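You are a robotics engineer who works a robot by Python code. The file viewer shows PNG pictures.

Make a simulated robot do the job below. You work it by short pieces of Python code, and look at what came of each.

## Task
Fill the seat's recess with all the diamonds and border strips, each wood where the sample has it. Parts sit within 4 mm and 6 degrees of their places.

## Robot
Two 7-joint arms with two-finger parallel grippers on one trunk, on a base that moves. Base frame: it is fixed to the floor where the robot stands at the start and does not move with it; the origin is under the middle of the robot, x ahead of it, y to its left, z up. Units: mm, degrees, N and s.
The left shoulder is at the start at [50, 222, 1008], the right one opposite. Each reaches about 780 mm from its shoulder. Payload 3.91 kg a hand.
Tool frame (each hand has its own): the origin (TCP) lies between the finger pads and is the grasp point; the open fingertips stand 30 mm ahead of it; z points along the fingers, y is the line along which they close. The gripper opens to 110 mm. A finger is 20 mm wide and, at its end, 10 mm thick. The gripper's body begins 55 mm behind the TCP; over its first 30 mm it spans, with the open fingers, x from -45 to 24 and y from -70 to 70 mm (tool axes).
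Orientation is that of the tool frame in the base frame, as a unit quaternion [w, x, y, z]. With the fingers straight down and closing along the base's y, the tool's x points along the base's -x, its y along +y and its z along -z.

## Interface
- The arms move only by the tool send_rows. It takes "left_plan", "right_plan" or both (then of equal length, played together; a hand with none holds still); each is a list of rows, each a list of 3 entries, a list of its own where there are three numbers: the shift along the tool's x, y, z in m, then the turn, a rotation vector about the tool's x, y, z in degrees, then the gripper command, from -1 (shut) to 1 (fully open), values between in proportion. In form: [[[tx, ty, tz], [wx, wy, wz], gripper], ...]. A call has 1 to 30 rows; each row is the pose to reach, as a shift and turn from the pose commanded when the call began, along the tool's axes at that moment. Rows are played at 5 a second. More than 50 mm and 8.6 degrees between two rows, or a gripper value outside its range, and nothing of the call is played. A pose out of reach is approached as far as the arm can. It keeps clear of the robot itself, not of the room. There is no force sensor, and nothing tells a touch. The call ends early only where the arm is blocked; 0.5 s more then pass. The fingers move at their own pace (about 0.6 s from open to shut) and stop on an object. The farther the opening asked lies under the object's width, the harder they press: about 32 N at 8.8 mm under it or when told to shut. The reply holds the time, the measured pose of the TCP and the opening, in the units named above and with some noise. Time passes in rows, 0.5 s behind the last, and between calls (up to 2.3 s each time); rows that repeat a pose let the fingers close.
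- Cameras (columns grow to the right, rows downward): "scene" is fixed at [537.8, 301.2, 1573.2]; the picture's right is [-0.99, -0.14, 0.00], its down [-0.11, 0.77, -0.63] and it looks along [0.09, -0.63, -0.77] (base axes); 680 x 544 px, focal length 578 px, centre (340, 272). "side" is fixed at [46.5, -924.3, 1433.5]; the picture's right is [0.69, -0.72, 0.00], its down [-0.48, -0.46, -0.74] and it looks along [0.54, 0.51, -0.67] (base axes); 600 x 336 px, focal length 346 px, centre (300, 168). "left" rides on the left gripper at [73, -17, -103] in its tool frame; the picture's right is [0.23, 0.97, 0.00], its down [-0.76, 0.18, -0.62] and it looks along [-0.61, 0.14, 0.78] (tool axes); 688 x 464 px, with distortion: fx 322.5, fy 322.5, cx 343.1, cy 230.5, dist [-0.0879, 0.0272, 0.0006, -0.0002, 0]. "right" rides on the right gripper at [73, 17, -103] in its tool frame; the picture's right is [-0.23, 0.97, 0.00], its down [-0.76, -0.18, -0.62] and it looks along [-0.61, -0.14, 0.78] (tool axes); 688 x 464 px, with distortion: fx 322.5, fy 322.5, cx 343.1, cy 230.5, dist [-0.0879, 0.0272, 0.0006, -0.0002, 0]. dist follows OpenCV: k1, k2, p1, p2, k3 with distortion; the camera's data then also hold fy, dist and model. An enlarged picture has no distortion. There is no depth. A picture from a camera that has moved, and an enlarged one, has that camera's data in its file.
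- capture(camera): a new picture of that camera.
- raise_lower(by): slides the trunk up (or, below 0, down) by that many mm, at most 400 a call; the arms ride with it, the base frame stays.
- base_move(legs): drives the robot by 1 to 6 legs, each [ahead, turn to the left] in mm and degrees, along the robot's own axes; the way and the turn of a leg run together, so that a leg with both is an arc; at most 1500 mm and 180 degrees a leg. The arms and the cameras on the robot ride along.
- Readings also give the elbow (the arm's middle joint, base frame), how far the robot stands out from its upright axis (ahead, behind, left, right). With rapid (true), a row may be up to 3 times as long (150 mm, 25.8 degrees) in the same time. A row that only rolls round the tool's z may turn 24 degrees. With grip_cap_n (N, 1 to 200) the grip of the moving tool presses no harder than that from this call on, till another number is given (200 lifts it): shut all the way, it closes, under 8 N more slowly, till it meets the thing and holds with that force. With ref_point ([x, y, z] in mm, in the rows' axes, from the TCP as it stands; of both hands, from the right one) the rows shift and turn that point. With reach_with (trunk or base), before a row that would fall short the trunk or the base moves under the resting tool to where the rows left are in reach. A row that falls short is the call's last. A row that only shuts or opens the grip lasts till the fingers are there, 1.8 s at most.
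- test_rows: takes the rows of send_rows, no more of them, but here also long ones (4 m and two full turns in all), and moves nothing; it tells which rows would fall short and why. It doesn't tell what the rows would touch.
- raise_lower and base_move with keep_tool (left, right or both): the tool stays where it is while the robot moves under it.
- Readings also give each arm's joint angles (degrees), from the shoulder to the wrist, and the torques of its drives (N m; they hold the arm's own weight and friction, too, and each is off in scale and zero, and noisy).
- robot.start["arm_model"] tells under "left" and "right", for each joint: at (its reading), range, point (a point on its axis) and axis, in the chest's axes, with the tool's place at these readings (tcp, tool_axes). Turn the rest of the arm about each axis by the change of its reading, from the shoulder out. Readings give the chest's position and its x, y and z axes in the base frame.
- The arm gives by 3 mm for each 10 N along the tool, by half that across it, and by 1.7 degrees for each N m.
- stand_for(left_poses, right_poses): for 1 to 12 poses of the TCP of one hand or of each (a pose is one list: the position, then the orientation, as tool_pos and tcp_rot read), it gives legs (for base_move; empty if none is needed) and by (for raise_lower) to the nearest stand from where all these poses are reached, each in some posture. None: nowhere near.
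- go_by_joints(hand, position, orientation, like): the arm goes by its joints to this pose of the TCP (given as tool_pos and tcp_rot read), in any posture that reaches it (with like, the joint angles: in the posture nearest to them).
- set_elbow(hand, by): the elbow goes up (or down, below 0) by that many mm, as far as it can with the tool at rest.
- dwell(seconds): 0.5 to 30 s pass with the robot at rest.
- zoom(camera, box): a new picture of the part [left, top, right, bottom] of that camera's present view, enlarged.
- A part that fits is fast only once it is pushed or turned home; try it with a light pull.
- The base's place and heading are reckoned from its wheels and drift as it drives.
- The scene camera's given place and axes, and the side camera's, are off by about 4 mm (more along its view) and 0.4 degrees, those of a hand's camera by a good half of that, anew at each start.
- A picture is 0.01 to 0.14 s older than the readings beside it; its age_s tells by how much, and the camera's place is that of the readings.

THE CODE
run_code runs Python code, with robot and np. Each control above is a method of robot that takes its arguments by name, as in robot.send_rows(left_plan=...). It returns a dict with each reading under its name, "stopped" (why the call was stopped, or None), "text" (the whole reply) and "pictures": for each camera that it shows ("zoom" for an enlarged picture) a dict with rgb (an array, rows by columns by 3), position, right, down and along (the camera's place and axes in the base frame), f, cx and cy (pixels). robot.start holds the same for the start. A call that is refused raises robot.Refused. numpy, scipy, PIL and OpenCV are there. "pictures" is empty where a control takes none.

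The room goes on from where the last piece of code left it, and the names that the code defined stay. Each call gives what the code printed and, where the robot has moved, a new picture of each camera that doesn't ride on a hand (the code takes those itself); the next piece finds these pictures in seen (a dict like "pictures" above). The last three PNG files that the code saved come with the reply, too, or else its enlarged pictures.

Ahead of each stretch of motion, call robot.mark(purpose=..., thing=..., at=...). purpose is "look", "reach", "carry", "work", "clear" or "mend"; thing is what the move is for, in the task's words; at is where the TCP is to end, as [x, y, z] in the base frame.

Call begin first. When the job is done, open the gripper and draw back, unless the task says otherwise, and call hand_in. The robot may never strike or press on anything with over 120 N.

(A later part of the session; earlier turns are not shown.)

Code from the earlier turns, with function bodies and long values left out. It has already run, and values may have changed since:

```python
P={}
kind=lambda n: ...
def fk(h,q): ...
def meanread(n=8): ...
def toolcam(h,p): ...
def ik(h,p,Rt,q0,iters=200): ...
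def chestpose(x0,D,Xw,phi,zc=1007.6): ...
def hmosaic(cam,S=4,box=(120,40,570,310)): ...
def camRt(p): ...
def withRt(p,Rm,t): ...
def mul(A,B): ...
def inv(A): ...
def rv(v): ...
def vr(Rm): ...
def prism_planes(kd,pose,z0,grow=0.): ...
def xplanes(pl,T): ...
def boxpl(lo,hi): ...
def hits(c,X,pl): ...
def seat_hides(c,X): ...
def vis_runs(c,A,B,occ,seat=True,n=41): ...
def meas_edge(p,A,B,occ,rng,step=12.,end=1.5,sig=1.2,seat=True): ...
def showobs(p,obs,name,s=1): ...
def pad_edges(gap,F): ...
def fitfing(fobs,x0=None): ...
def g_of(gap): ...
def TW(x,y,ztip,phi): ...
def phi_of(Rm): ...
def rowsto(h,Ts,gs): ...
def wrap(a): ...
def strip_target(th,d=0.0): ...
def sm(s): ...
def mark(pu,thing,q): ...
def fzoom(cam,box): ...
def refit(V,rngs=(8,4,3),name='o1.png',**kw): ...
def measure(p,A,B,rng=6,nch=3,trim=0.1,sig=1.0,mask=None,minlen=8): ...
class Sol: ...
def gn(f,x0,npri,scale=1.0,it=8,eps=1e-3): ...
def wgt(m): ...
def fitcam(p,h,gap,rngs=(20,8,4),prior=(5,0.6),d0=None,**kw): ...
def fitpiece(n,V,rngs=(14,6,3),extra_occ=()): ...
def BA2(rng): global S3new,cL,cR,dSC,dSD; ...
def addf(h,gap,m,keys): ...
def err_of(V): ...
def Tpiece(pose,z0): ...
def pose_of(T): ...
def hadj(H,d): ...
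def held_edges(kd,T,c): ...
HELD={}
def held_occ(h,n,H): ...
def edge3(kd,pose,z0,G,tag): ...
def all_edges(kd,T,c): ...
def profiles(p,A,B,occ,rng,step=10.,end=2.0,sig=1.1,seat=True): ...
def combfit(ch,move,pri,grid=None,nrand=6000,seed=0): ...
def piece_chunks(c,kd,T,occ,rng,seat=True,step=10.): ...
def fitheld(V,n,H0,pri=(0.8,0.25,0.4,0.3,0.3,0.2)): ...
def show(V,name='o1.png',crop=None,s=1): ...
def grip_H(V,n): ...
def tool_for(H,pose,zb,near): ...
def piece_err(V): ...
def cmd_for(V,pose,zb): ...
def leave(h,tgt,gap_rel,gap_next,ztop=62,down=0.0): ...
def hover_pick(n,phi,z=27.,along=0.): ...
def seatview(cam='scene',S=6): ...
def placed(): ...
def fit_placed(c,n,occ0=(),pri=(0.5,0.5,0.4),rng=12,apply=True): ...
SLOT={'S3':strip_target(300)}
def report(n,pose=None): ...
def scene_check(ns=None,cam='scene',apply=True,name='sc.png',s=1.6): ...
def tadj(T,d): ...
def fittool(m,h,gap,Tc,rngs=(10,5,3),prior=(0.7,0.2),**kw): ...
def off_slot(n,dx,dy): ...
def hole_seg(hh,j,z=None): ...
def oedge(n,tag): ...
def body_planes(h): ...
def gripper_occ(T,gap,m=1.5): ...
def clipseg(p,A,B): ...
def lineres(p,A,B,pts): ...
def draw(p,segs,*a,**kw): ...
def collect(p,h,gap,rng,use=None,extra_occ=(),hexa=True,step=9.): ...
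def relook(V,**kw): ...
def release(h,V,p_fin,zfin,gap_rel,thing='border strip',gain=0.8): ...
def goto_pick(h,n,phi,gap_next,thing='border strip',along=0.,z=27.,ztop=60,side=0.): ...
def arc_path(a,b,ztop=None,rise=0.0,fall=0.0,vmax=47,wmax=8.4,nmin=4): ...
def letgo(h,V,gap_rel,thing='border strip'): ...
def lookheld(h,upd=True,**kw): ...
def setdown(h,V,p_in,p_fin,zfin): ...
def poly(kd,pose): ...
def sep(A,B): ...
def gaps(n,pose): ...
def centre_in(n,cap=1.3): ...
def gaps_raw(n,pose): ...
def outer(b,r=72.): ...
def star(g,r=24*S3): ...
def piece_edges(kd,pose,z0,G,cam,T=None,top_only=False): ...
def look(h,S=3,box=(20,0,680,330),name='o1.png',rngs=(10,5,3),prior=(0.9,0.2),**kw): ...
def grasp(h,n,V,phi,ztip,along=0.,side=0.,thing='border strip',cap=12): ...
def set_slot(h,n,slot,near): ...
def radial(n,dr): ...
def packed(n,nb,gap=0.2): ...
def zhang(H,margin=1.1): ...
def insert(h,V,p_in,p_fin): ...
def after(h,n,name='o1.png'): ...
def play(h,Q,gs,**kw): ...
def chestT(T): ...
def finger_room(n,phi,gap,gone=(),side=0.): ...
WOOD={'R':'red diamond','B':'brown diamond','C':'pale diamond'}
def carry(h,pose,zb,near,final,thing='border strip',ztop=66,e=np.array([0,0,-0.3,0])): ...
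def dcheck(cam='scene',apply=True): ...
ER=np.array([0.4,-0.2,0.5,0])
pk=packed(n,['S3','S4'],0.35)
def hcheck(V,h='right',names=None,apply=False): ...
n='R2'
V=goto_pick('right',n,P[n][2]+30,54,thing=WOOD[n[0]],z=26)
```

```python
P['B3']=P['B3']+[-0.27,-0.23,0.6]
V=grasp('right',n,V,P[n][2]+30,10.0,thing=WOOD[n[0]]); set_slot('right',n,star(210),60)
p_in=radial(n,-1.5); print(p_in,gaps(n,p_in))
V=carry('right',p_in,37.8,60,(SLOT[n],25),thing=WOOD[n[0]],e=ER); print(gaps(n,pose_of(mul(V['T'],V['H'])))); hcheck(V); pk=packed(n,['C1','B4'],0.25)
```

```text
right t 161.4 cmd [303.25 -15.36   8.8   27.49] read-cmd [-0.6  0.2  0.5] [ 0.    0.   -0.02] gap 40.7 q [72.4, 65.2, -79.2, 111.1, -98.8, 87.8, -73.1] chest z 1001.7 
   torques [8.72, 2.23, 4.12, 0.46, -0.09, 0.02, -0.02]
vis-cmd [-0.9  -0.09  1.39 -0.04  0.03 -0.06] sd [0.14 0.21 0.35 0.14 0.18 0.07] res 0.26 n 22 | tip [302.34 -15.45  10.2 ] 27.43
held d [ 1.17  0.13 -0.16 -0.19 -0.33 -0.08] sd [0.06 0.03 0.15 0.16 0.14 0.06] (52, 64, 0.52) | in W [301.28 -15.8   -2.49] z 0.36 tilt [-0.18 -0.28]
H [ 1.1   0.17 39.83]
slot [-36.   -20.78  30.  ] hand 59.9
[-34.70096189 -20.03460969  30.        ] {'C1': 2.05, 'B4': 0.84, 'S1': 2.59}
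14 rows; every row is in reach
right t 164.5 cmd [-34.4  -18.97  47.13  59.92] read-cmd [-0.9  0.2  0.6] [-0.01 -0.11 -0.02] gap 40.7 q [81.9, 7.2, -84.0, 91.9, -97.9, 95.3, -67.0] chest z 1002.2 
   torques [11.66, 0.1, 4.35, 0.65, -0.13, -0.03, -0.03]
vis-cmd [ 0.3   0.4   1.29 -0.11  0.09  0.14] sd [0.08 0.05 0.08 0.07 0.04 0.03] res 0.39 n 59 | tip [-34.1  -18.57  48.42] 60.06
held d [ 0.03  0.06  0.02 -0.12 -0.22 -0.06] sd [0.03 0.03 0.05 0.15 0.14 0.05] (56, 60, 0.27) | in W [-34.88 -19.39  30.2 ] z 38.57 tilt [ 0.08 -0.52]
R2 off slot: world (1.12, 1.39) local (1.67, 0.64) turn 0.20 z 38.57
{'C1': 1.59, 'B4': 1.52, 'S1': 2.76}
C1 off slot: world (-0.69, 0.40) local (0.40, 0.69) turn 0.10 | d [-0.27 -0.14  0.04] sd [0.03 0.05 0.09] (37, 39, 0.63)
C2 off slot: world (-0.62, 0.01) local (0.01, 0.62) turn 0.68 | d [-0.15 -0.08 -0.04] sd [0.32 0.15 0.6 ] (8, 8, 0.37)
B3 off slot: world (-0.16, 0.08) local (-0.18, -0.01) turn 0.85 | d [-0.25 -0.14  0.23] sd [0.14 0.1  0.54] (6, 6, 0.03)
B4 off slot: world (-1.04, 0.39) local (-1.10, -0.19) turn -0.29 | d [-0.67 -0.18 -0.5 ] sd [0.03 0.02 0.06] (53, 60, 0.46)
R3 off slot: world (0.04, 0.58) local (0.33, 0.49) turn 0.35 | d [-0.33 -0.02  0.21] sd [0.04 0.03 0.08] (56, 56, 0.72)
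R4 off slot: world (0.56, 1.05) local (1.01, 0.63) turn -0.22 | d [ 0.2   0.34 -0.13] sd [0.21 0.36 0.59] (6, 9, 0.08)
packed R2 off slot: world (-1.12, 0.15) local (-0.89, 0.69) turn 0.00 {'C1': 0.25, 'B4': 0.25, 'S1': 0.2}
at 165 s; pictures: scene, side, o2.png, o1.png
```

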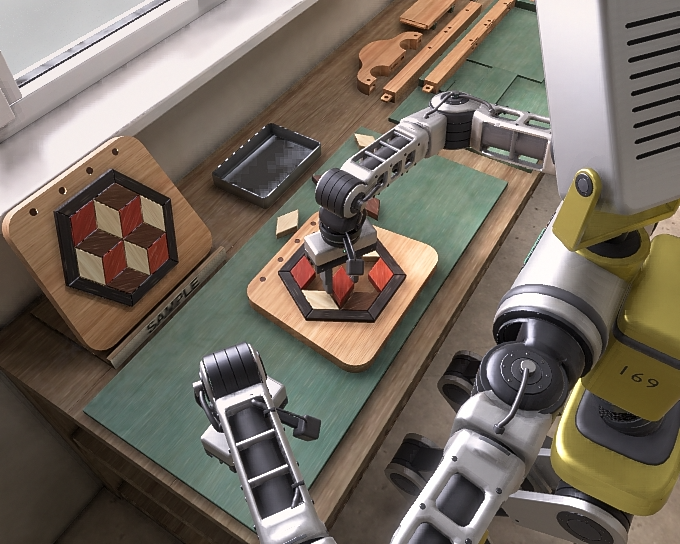

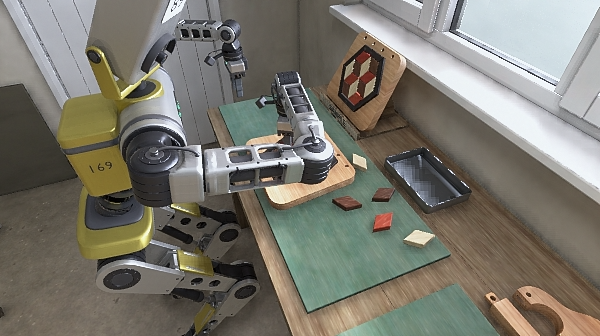

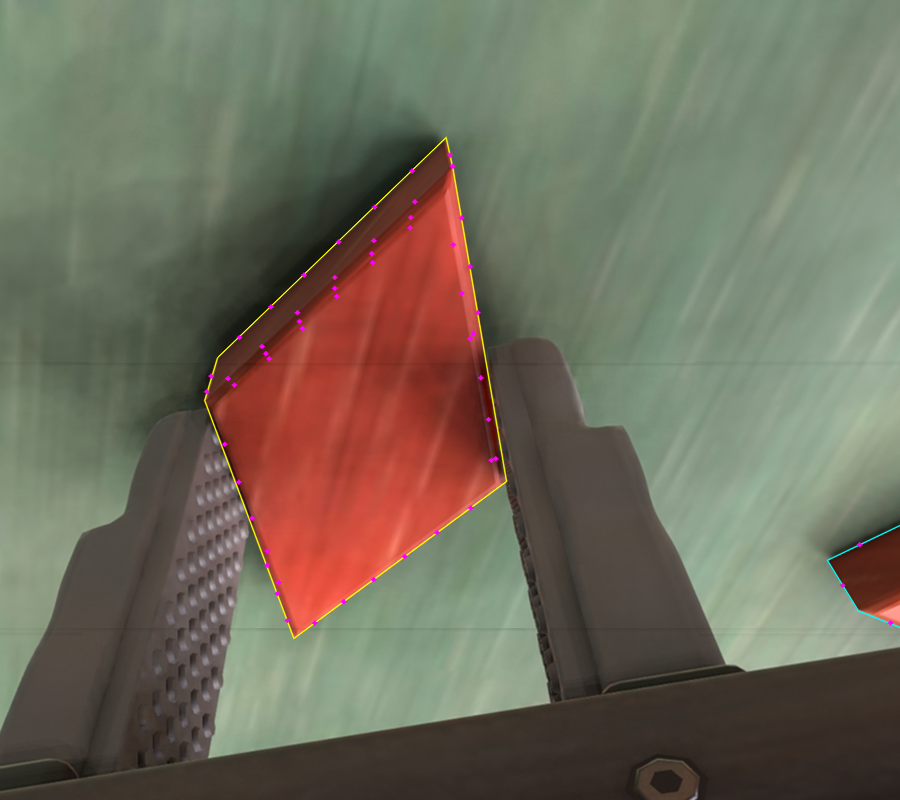

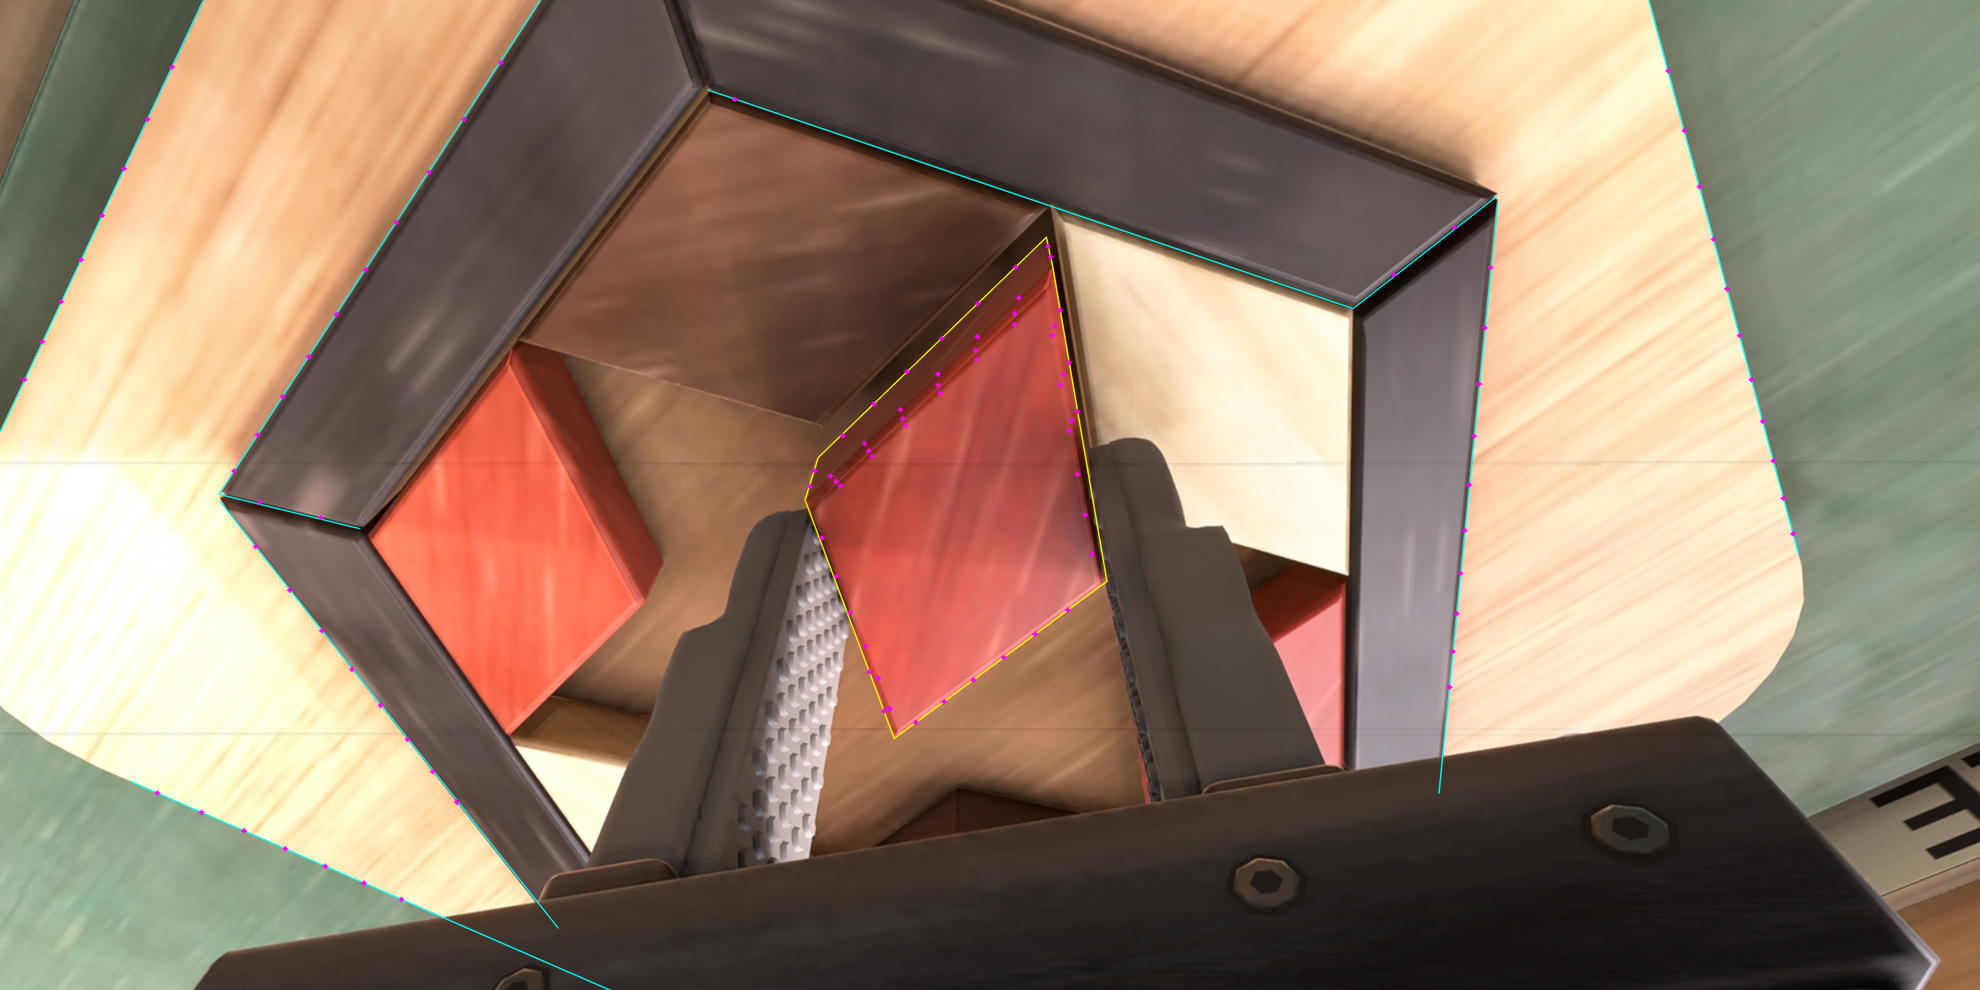

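```python
P['B4']=P['B4']+[-0.45,-0.12,-0.3]; P['C1']=P['C1']+[-0.15,-0.08,0]
pk=SLOT[n]+[-0.9,-0.1,0]; print(gaps(n,pk))
mark('carry',WOOD[n[0]],cmd_for(V,pk,zhang(V['H'])))
V=insert('right',V,SLOT[n]+[0.6,0.8,0],pk)
```

```text
{'C1': 0.66, 'B4': 0.1, 'S1': 0.26}
right t 166.2 cmd [-36.44 -20.49  33.71  59.72] read-cmd [-0.5 -0.6 -0.5] [ 0.    0.   -0.23] gap 40.6 q [80.6, 6.9, -85.2, 91.8, -99.2, 94.0, -66.3] chest z 1002.2 
   torques [11.19, -0.6, 4.36, 0.53, -0.17, 0.02, 0.02]
vis-cmd [ 0.15 -0.36  0.61 -0.07  0.14 -0.06] sd [0.07 0.04 0.08 0.06 0.04 0.03] res 0.4 n 56 | tip [-36.28 -20.85  34.33] 59.66
held d [ 0.01 -0.02 -0.   -0.    0.08 -0.02] sd [0.04 0.03 0.05 0.17 0.17 0.06] (46, 50, 0.31) | in W [-37.07 -21.69  29.81] z 24.48 tilt [ 0.17 -0.48]
R2 off slot: world (-1.07, -0.87) local (-1.37, -0.22) turn -0.20 z 24.48
{'C1': 0.77, 'B4': -0.64, 'S1': -0.27} tips above parts 0.43
at 166 s; pictures: scene, side, o1.png
```

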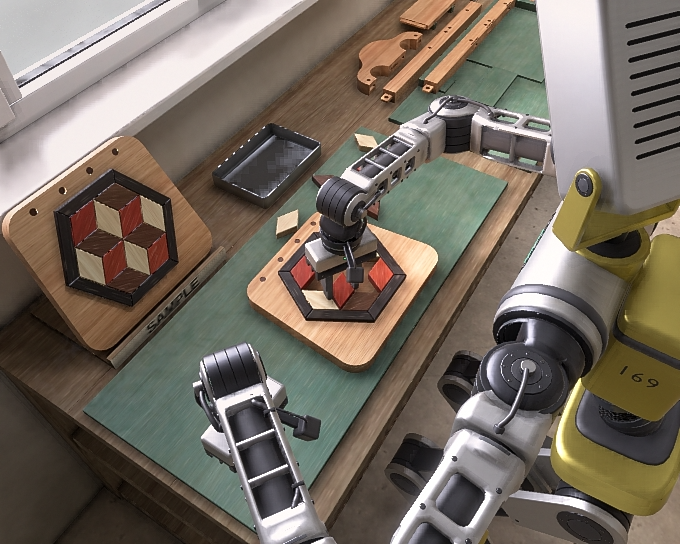

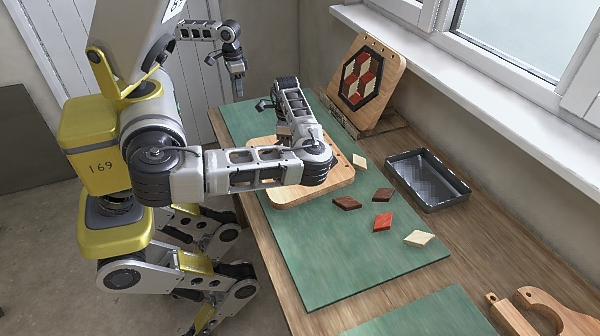

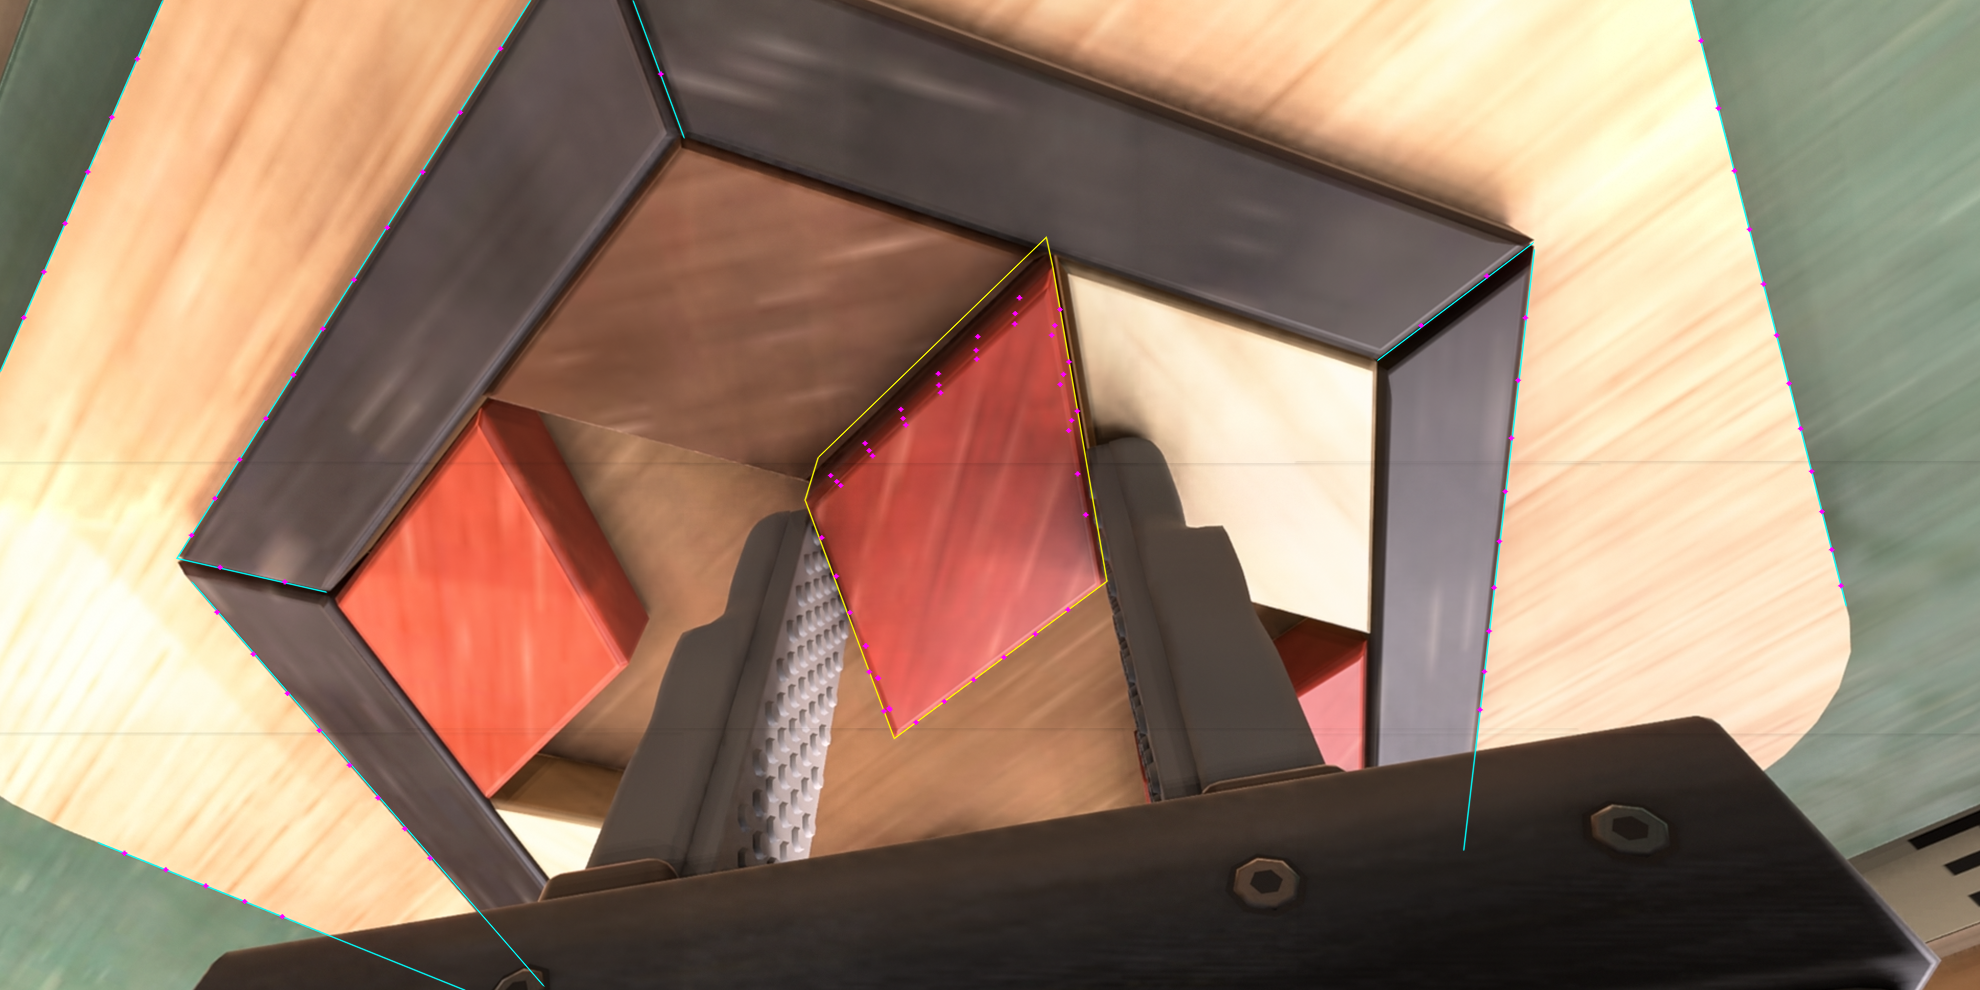

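```python
pk=SLOT[n]+[-0.9,-0.3,0]
release('right',V,pk,zhang(V['H']),50,thing=WOOD[n[0]],gain=0.9)
n='B2'; print(finger_room(n,P[n][2]+30,54))
V=goto_pick('right',n,P[n][2]+30,54,thing=WOOD[n[0]],z=26); c=dcheck(apply=False)
```

```text
right t 167.0 cmd [-36.31 -19.98  34.32  59.91] read-cmd [-0.4 -0.8  1.1] [0.01 0.11 0.1 ] gap 49.6 q [80.7, 6.9, -85.1, 91.8, -99.1, 94.0, -66.8] chest z 1002.2 
   torques [11.83, -0.48, 4.27, 0.6, -0.08, 0.03, 0.0]
('seat', np.float64(25.0))
right t 169.8 cmd [203.9   58.39  26.    84.07] read-cmd [-0.3  0.   0.3] [-0.08 -0.24 -0.08] gap 53.9 q [79.7, 41.9, -82.8, 94.0, -97.7, 91.1, -123.4] chest z 1002.2 
   torques [11.4, 0.25, 4.17, 0.24, -0.16, -0.02, -0.03]
vis-cmd [ 0.77 -0.86  0.59 -0.31 -0.03  0.06] sd [0.03 0.06 0.09 0.09 0.04 0.03] res 0.12 n 53 | tip [204.67  57.54  26.59] 84.13
B2 [203.89  58.42  54.12] res 0.15 22 [0.03 0.04 0.07]
moved by [-0.    0.03  0.05]
seat edges px [('back', -0.0), ('front', -0.3), ('L', -0.1), ('R', -0.1)]
C1 off slot: world (-0.40, 0.62) local (0.62, 0.40) turn -0.01 | d [ 0.17  0.16 -0.06] (37, 42, 0.45)
C2 off slot: world (-0.51, 0.35) local (0.35, 0.51) turn 0.73 | d [-0.04  0.25  0.01] (58, 61, 0.67)
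B3 off slot: world (0.10, 0.20) local (-0.02, 0.22) turn 0.84 | d [ 0.01 -0.02  0.23] (57, 61, 0.43)
B4 off slot: world (-0.24, -0.69) local (0.14, -0.72) turn 0.02 | d [ 0.59 -1.14  0.11] (41, 41, 0.54)
R2 off slot: world (-0.52, -0.79) local (-0.84, -0.42) turn 0.34 | d [ 0.4  -0.43  0.36] (51, 55, 0.58)
R3 off slot: world (0.34, 0.69) local (0.64, 0.43) turn 0.33 | d [-0.04  0.09  0.19] (58, 65, 0.54)
R4 off slot: world (0.37, 0.71) local (0.68, 0.43) turn -0.10 | d [ 0.02  0.   -0.01] (55, 65, 0.61)
S1 off slot: world (2.11, 0.52) local (-0.60, -2.08) turn 0.03 | d [ 2.17 -0.09  0.01] (53, 67, 0.71)
S2 off slot: world (0.97, -0.58) local (-0.02, -1.13) turn 0.06 | d [ 0.72 -1.03  0.16] (70, 84, 0.67)
at 170 s; pictures: scene, side, o1.png, sc.png
```

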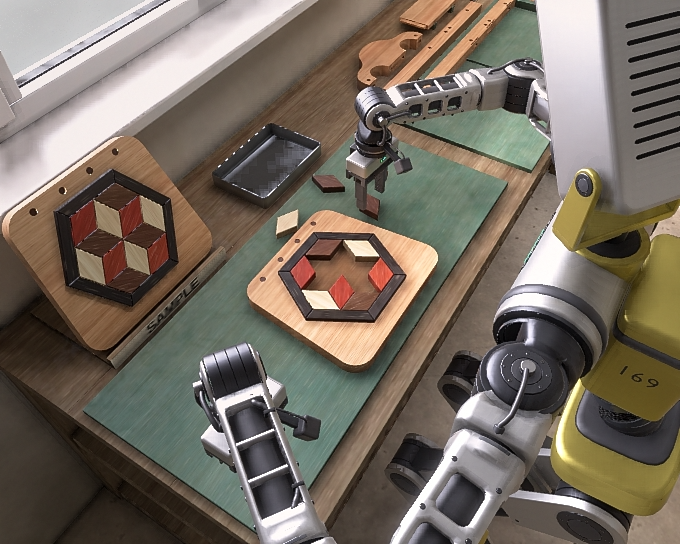

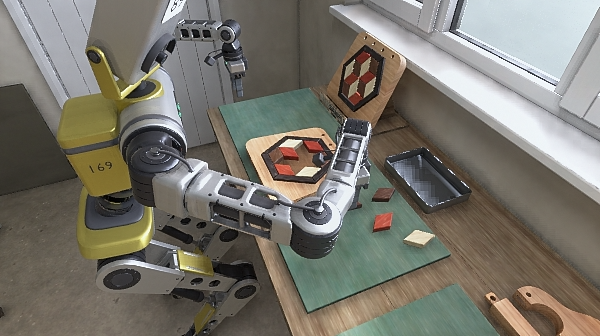

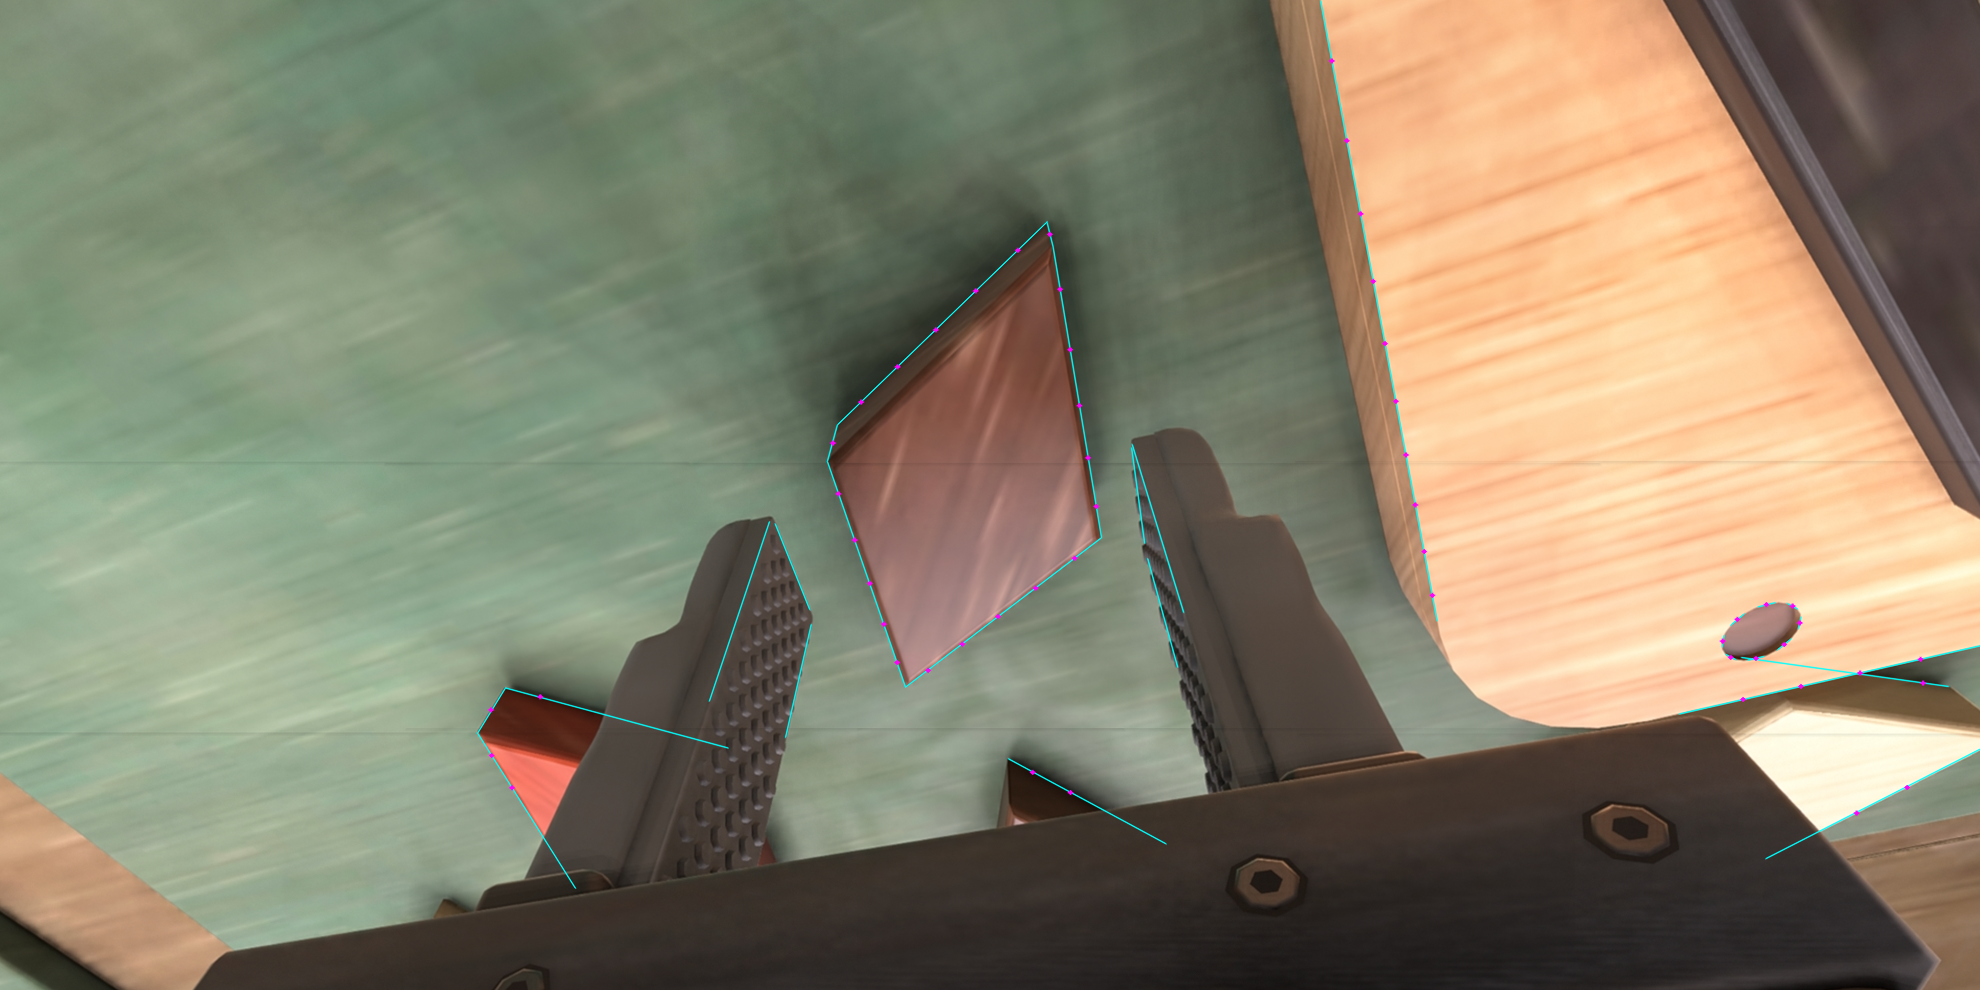

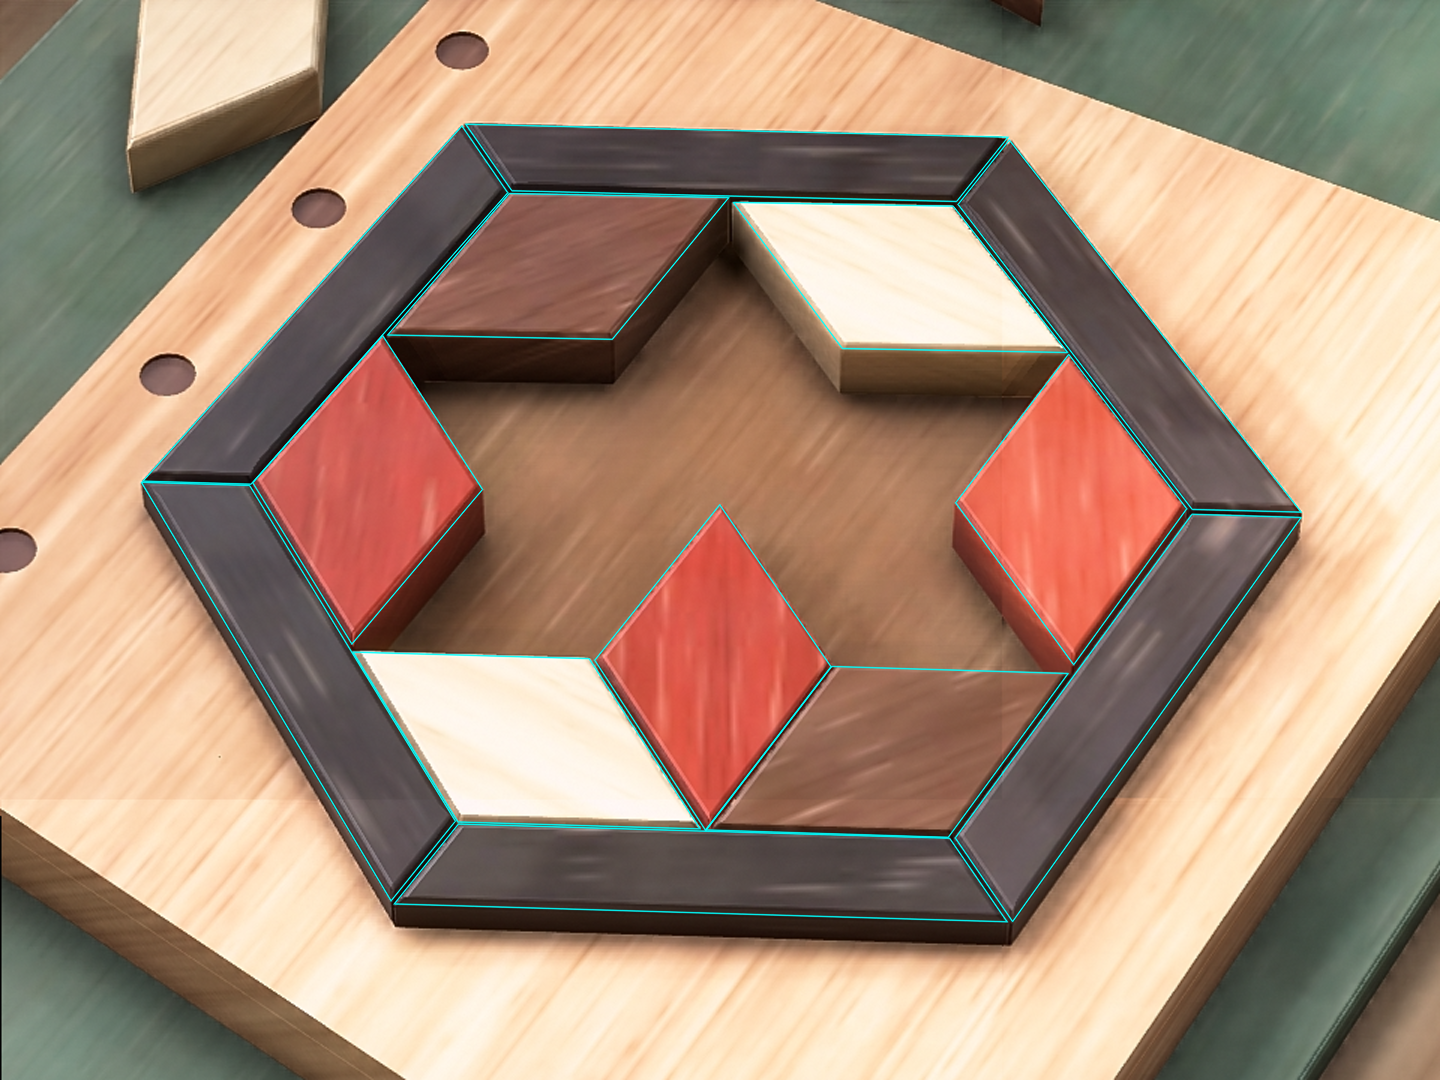

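```python
P['R2']=P['R2']+[0.4,-0.43,0.3]; P['B4']=P['B4']+[0,-0.5,0]
V=grasp('right',n,V,P[n][2]+30,10.0,thing=WOOD[n[0]]); set_slot('right',n,star(150),0)
p_in=centre_in(n)
V=carry('right',p_in,37.8,0,(SLOT[n],25),thing=WOOD[n[0]],e=ER); print(gaps(n,pose_of(mul(V['T'],V['H'])))); hcheck(V); pk=packed(n,['C1','R4'],0.25)
```

```text
right t 172.1 cmd [203.13  59.27   9.41  84.06] read-cmd [ 0.1  0.5 -0.2] [ 0.24 -0.08 -0.07] gap 40.6 q [78.0, 41.7, -83.5, 93.3, -99.3, 88.9, -123.7] chest z 1002.2 
   torques [11.92, 1.09, 4.26, 0.65, -0.13, 0.0, 0.03]
vis-cmd [ 1.17  0.27  0.34 -0.03  0.07  0.09] sd [0.05 0.12 0.13 0.13 0.05 0.03] res 0.22 n 26 | tip [204.29  59.54   9.74] 84.15
held d [ 1.08  0.13 -0.32 -0.17 -0.29  0.08] sd [0.06 0.03 0.14 0.16 0.14 0.06] (64, 64, 0.43) | in W [204.01  58.54  54.07] z 0.07 tilt [ 0.21 -0.27]
H [ 1.02  0.17 39.68]
slot [-36.    20.78 -30.  ] hand 0.1
entry B2 off slot: world (0.36, 0.08) local (0.27, 0.25) turn 0.00 {'C1': 1.3, 'R2': 1.4, 'R4': 1.3, 'S2': 1.61}
17 rows; every row is in reach
right t 176.1 cmd [-35.02  20.9   46.98   0.08] read-cmd [-0.9 -0.7 -0.7] [-0.19 -0.29 -0.01] gap 40.1 q [81.3, 4.8, -82.3, 82.0, -99.7, 95.9, -14.8] chest z 1002.2 
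   torques [13.03, -0.83, 4.45, 0.52, 0.01, 0.11, -0.01]
vis-cmd [-0.01 -1.28 -0.06  0.05 -0.15 -0.01] sd [0.04 0.05 0.03 0.02 0.04 0.02] res 0.34 n 89 | tip [-35.04  19.62  46.92] 0.07
held d [ 0.1  -0.    0.01 -0.02  0.09  0.03] sd [0.03 0.03 0.05 0.15 0.14 0.05] (49, 56, 0.35) | in W [-36.15  19.8  -30.04] z 37.23 tilt [-0.35 -0.24]
B2 off slot: world (-0.15, -0.98) local (0.36, -0.93) turn -0.04 z 37.23
{'C1': 0.32, 'R2': 0.3, 'R4': 2.38, 'S2': 1.71}
C1 off slot: world (-0.08, 1.40) local (1.40, 0.08) turn 0.08 | d [0.49 0.94 0.02] sd [0.02 0.04 0.06] (41, 60, 0.66)
C2 hidden
B3 off slot: world (0.01, 0.15) local (-0.07, 0.14) turn 0.70 | d [-0.08 -0.07  0.08] sd [0.25 0.29 0.61] (6, 7, 0.28)
B4 off slot: world (-0.53, -0.21) local (-0.35, -0.44) turn 0.27 | d [ 0.3  -0.15  0.37] sd [0.05 0.05 0.08] (45, 46, 0.42)
R2 off slot: world (-1.87, -0.38) local (-1.81, 0.61) turn 0.10 | d [-1.35  0.41 -0.18] sd [0.09 0.08 0.21] (10, 17, 0.15)
R3 off slot: world (0.27, 0.61) local (0.54, 0.39) turn 0.03 | d [-0.1   0.   -0.11] sd [0.19 0.31 0.63] (7, 8, 0.07)
R4 off slot: world (0.29, 0.74) local (0.62, 0.50) turn -0.10 | d [-0.07  0.04 -0.02] sd [0.05 0.04 0.09] (29, 36, 0.26)
packed B2 off slot: world (-1.47, 1.14) local (-1.84, 0.25) turn 0.00 {'C1': 0.25, 'R2': 2.46, 'R4': 0.25, 'S2': -0.5}
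at 176 s; pictures: scene, side, o2.png, o1.png
```

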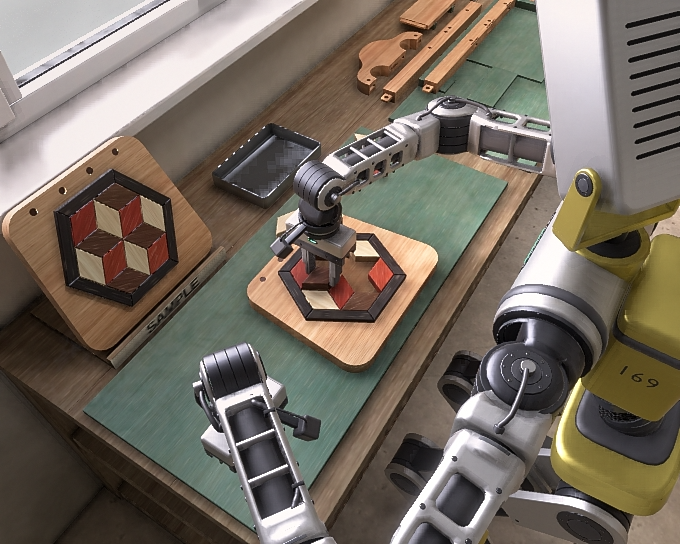

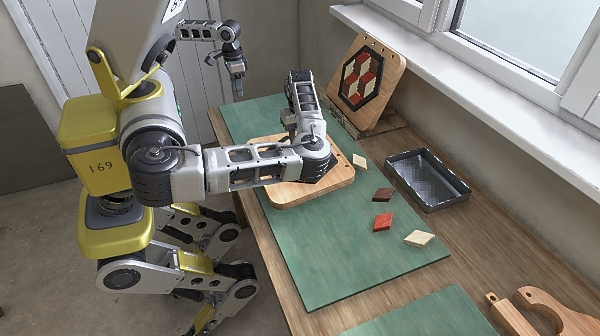

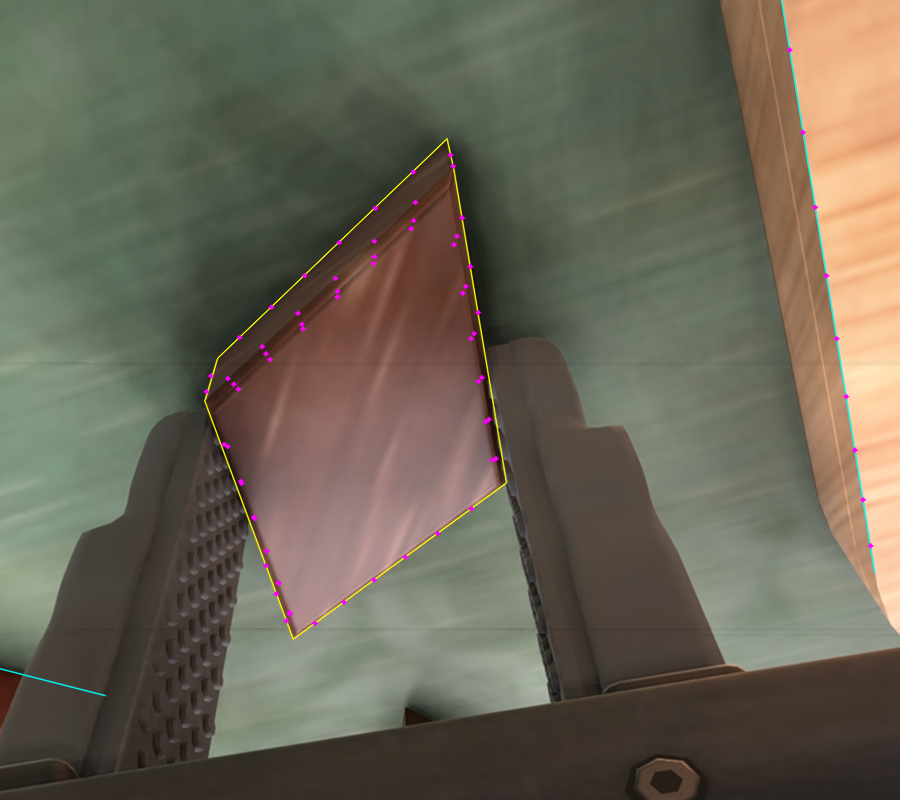

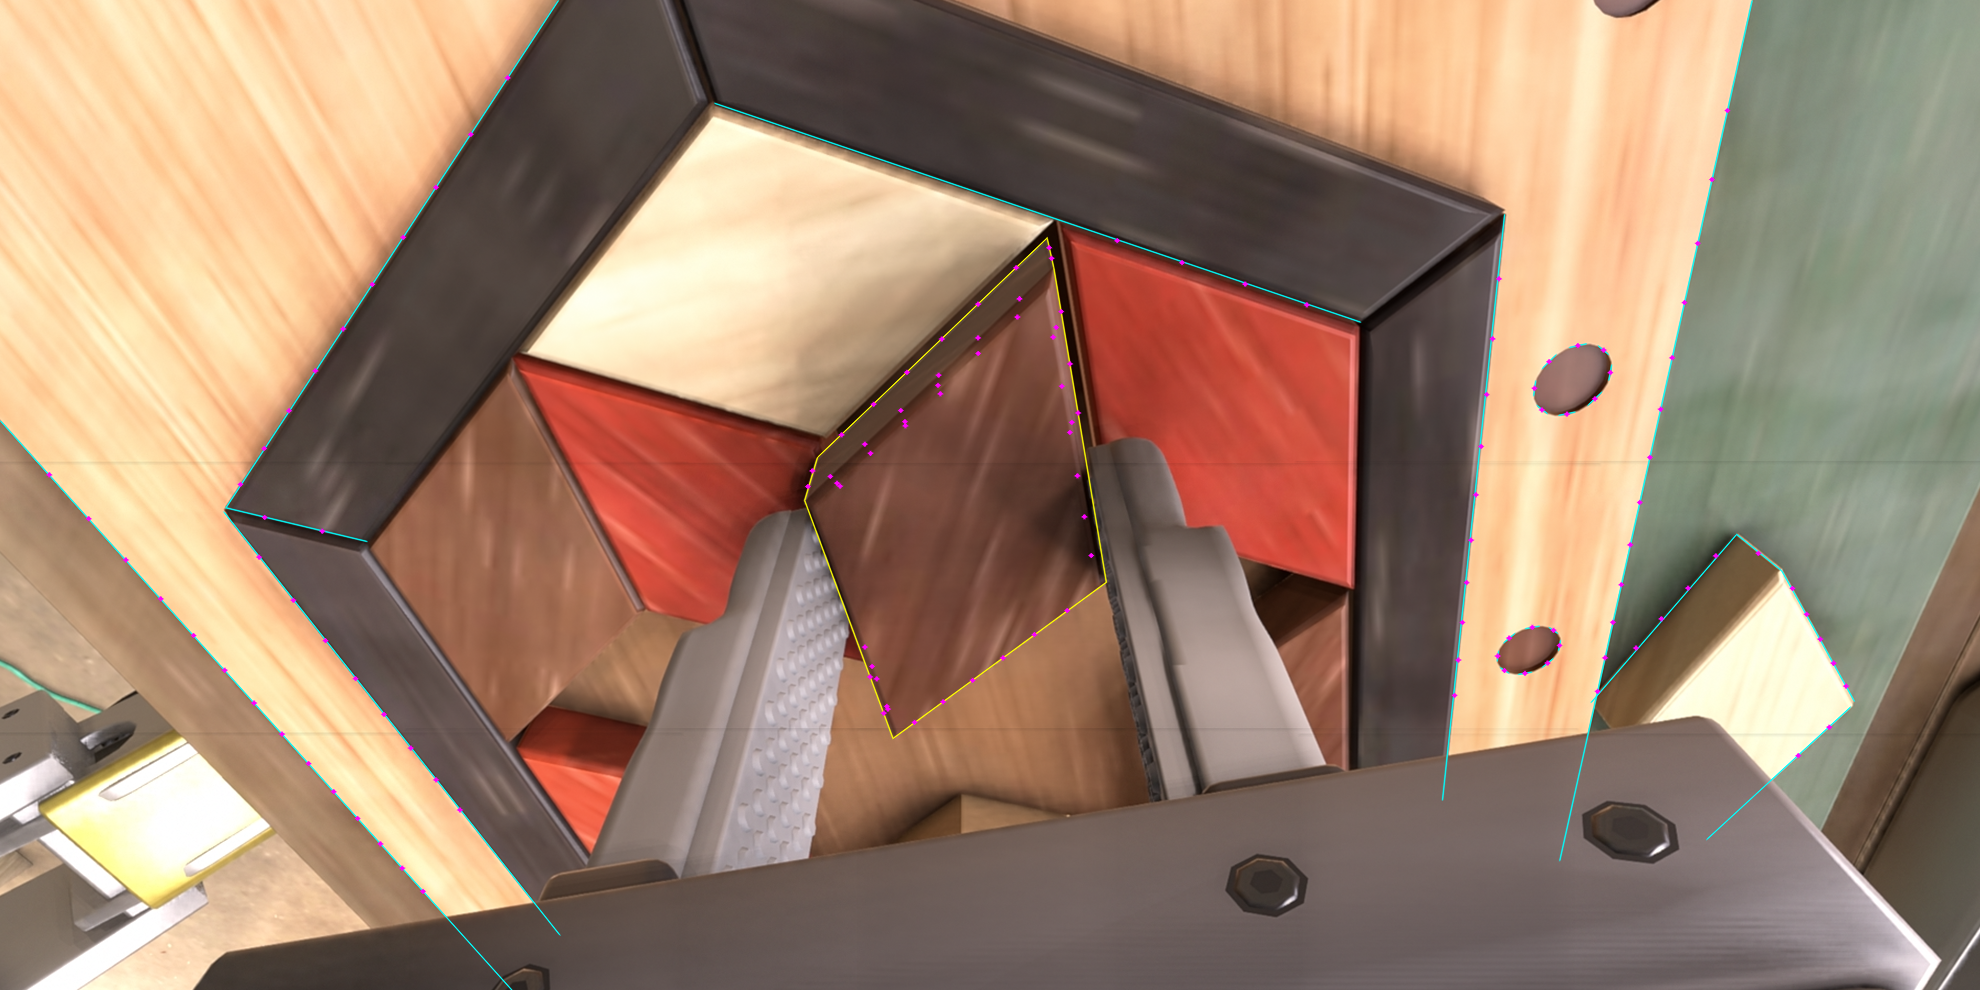

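```python
pk=SLOT[n]+[-0.9,-0.1,0]; print(gaps(n,pk))
mark('carry',WOOD[n[0]],cmd_for(V,pk,zhang(V['H'])))
V=insert('right',V,SLOT[n]+[0.6,-0.1,0],pk)
```

```text
{'C1': 0.12, 'R2': 1.22, 'R4': 1.49, 'S2': 0.62}
right t 177.8 cmd [-35.74  21.8   35.06   0.13] read-cmd [-1.4 -0.3 -0.5] [-0.19 -0.29 -0.05] gap 40.1 q [80.3, 4.6, -83.1, 81.2, -100.5, 94.8, -15.3] chest z 1002.2 
   torques [12.86, -0.82, 4.17, 0.72, -0.06, 0.04, 0.0]
vis-cmd [-0.13 -0.49  0.9   0.06 -0.15 -0.09] sd [0.03 0.04 0.03 0.02 0.04 0.02] res 0.41 n 87 | tip [-35.88  21.31  35.96] 0.03
held d [-0.03 -0.11 -0.    0.11  0.1   0.01] sd [0.04 0.04 0.05 0.18 0.17 0.07] (40, 46, 0.31) | in W [-36.99  21.35 -30.09] z 26.27 tilt [-0.25 -0.15]
B2 off slot: world (-0.99, 0.71) local (-1.21, 0.12) turn -0.08 z 26.27
{'C1': 0.43, 'R2': 1.97, 'R4': 0.7, 'S2': 0.13} tips above parts 2.06
at 178 s; pictures: scene, side, o1.png
```

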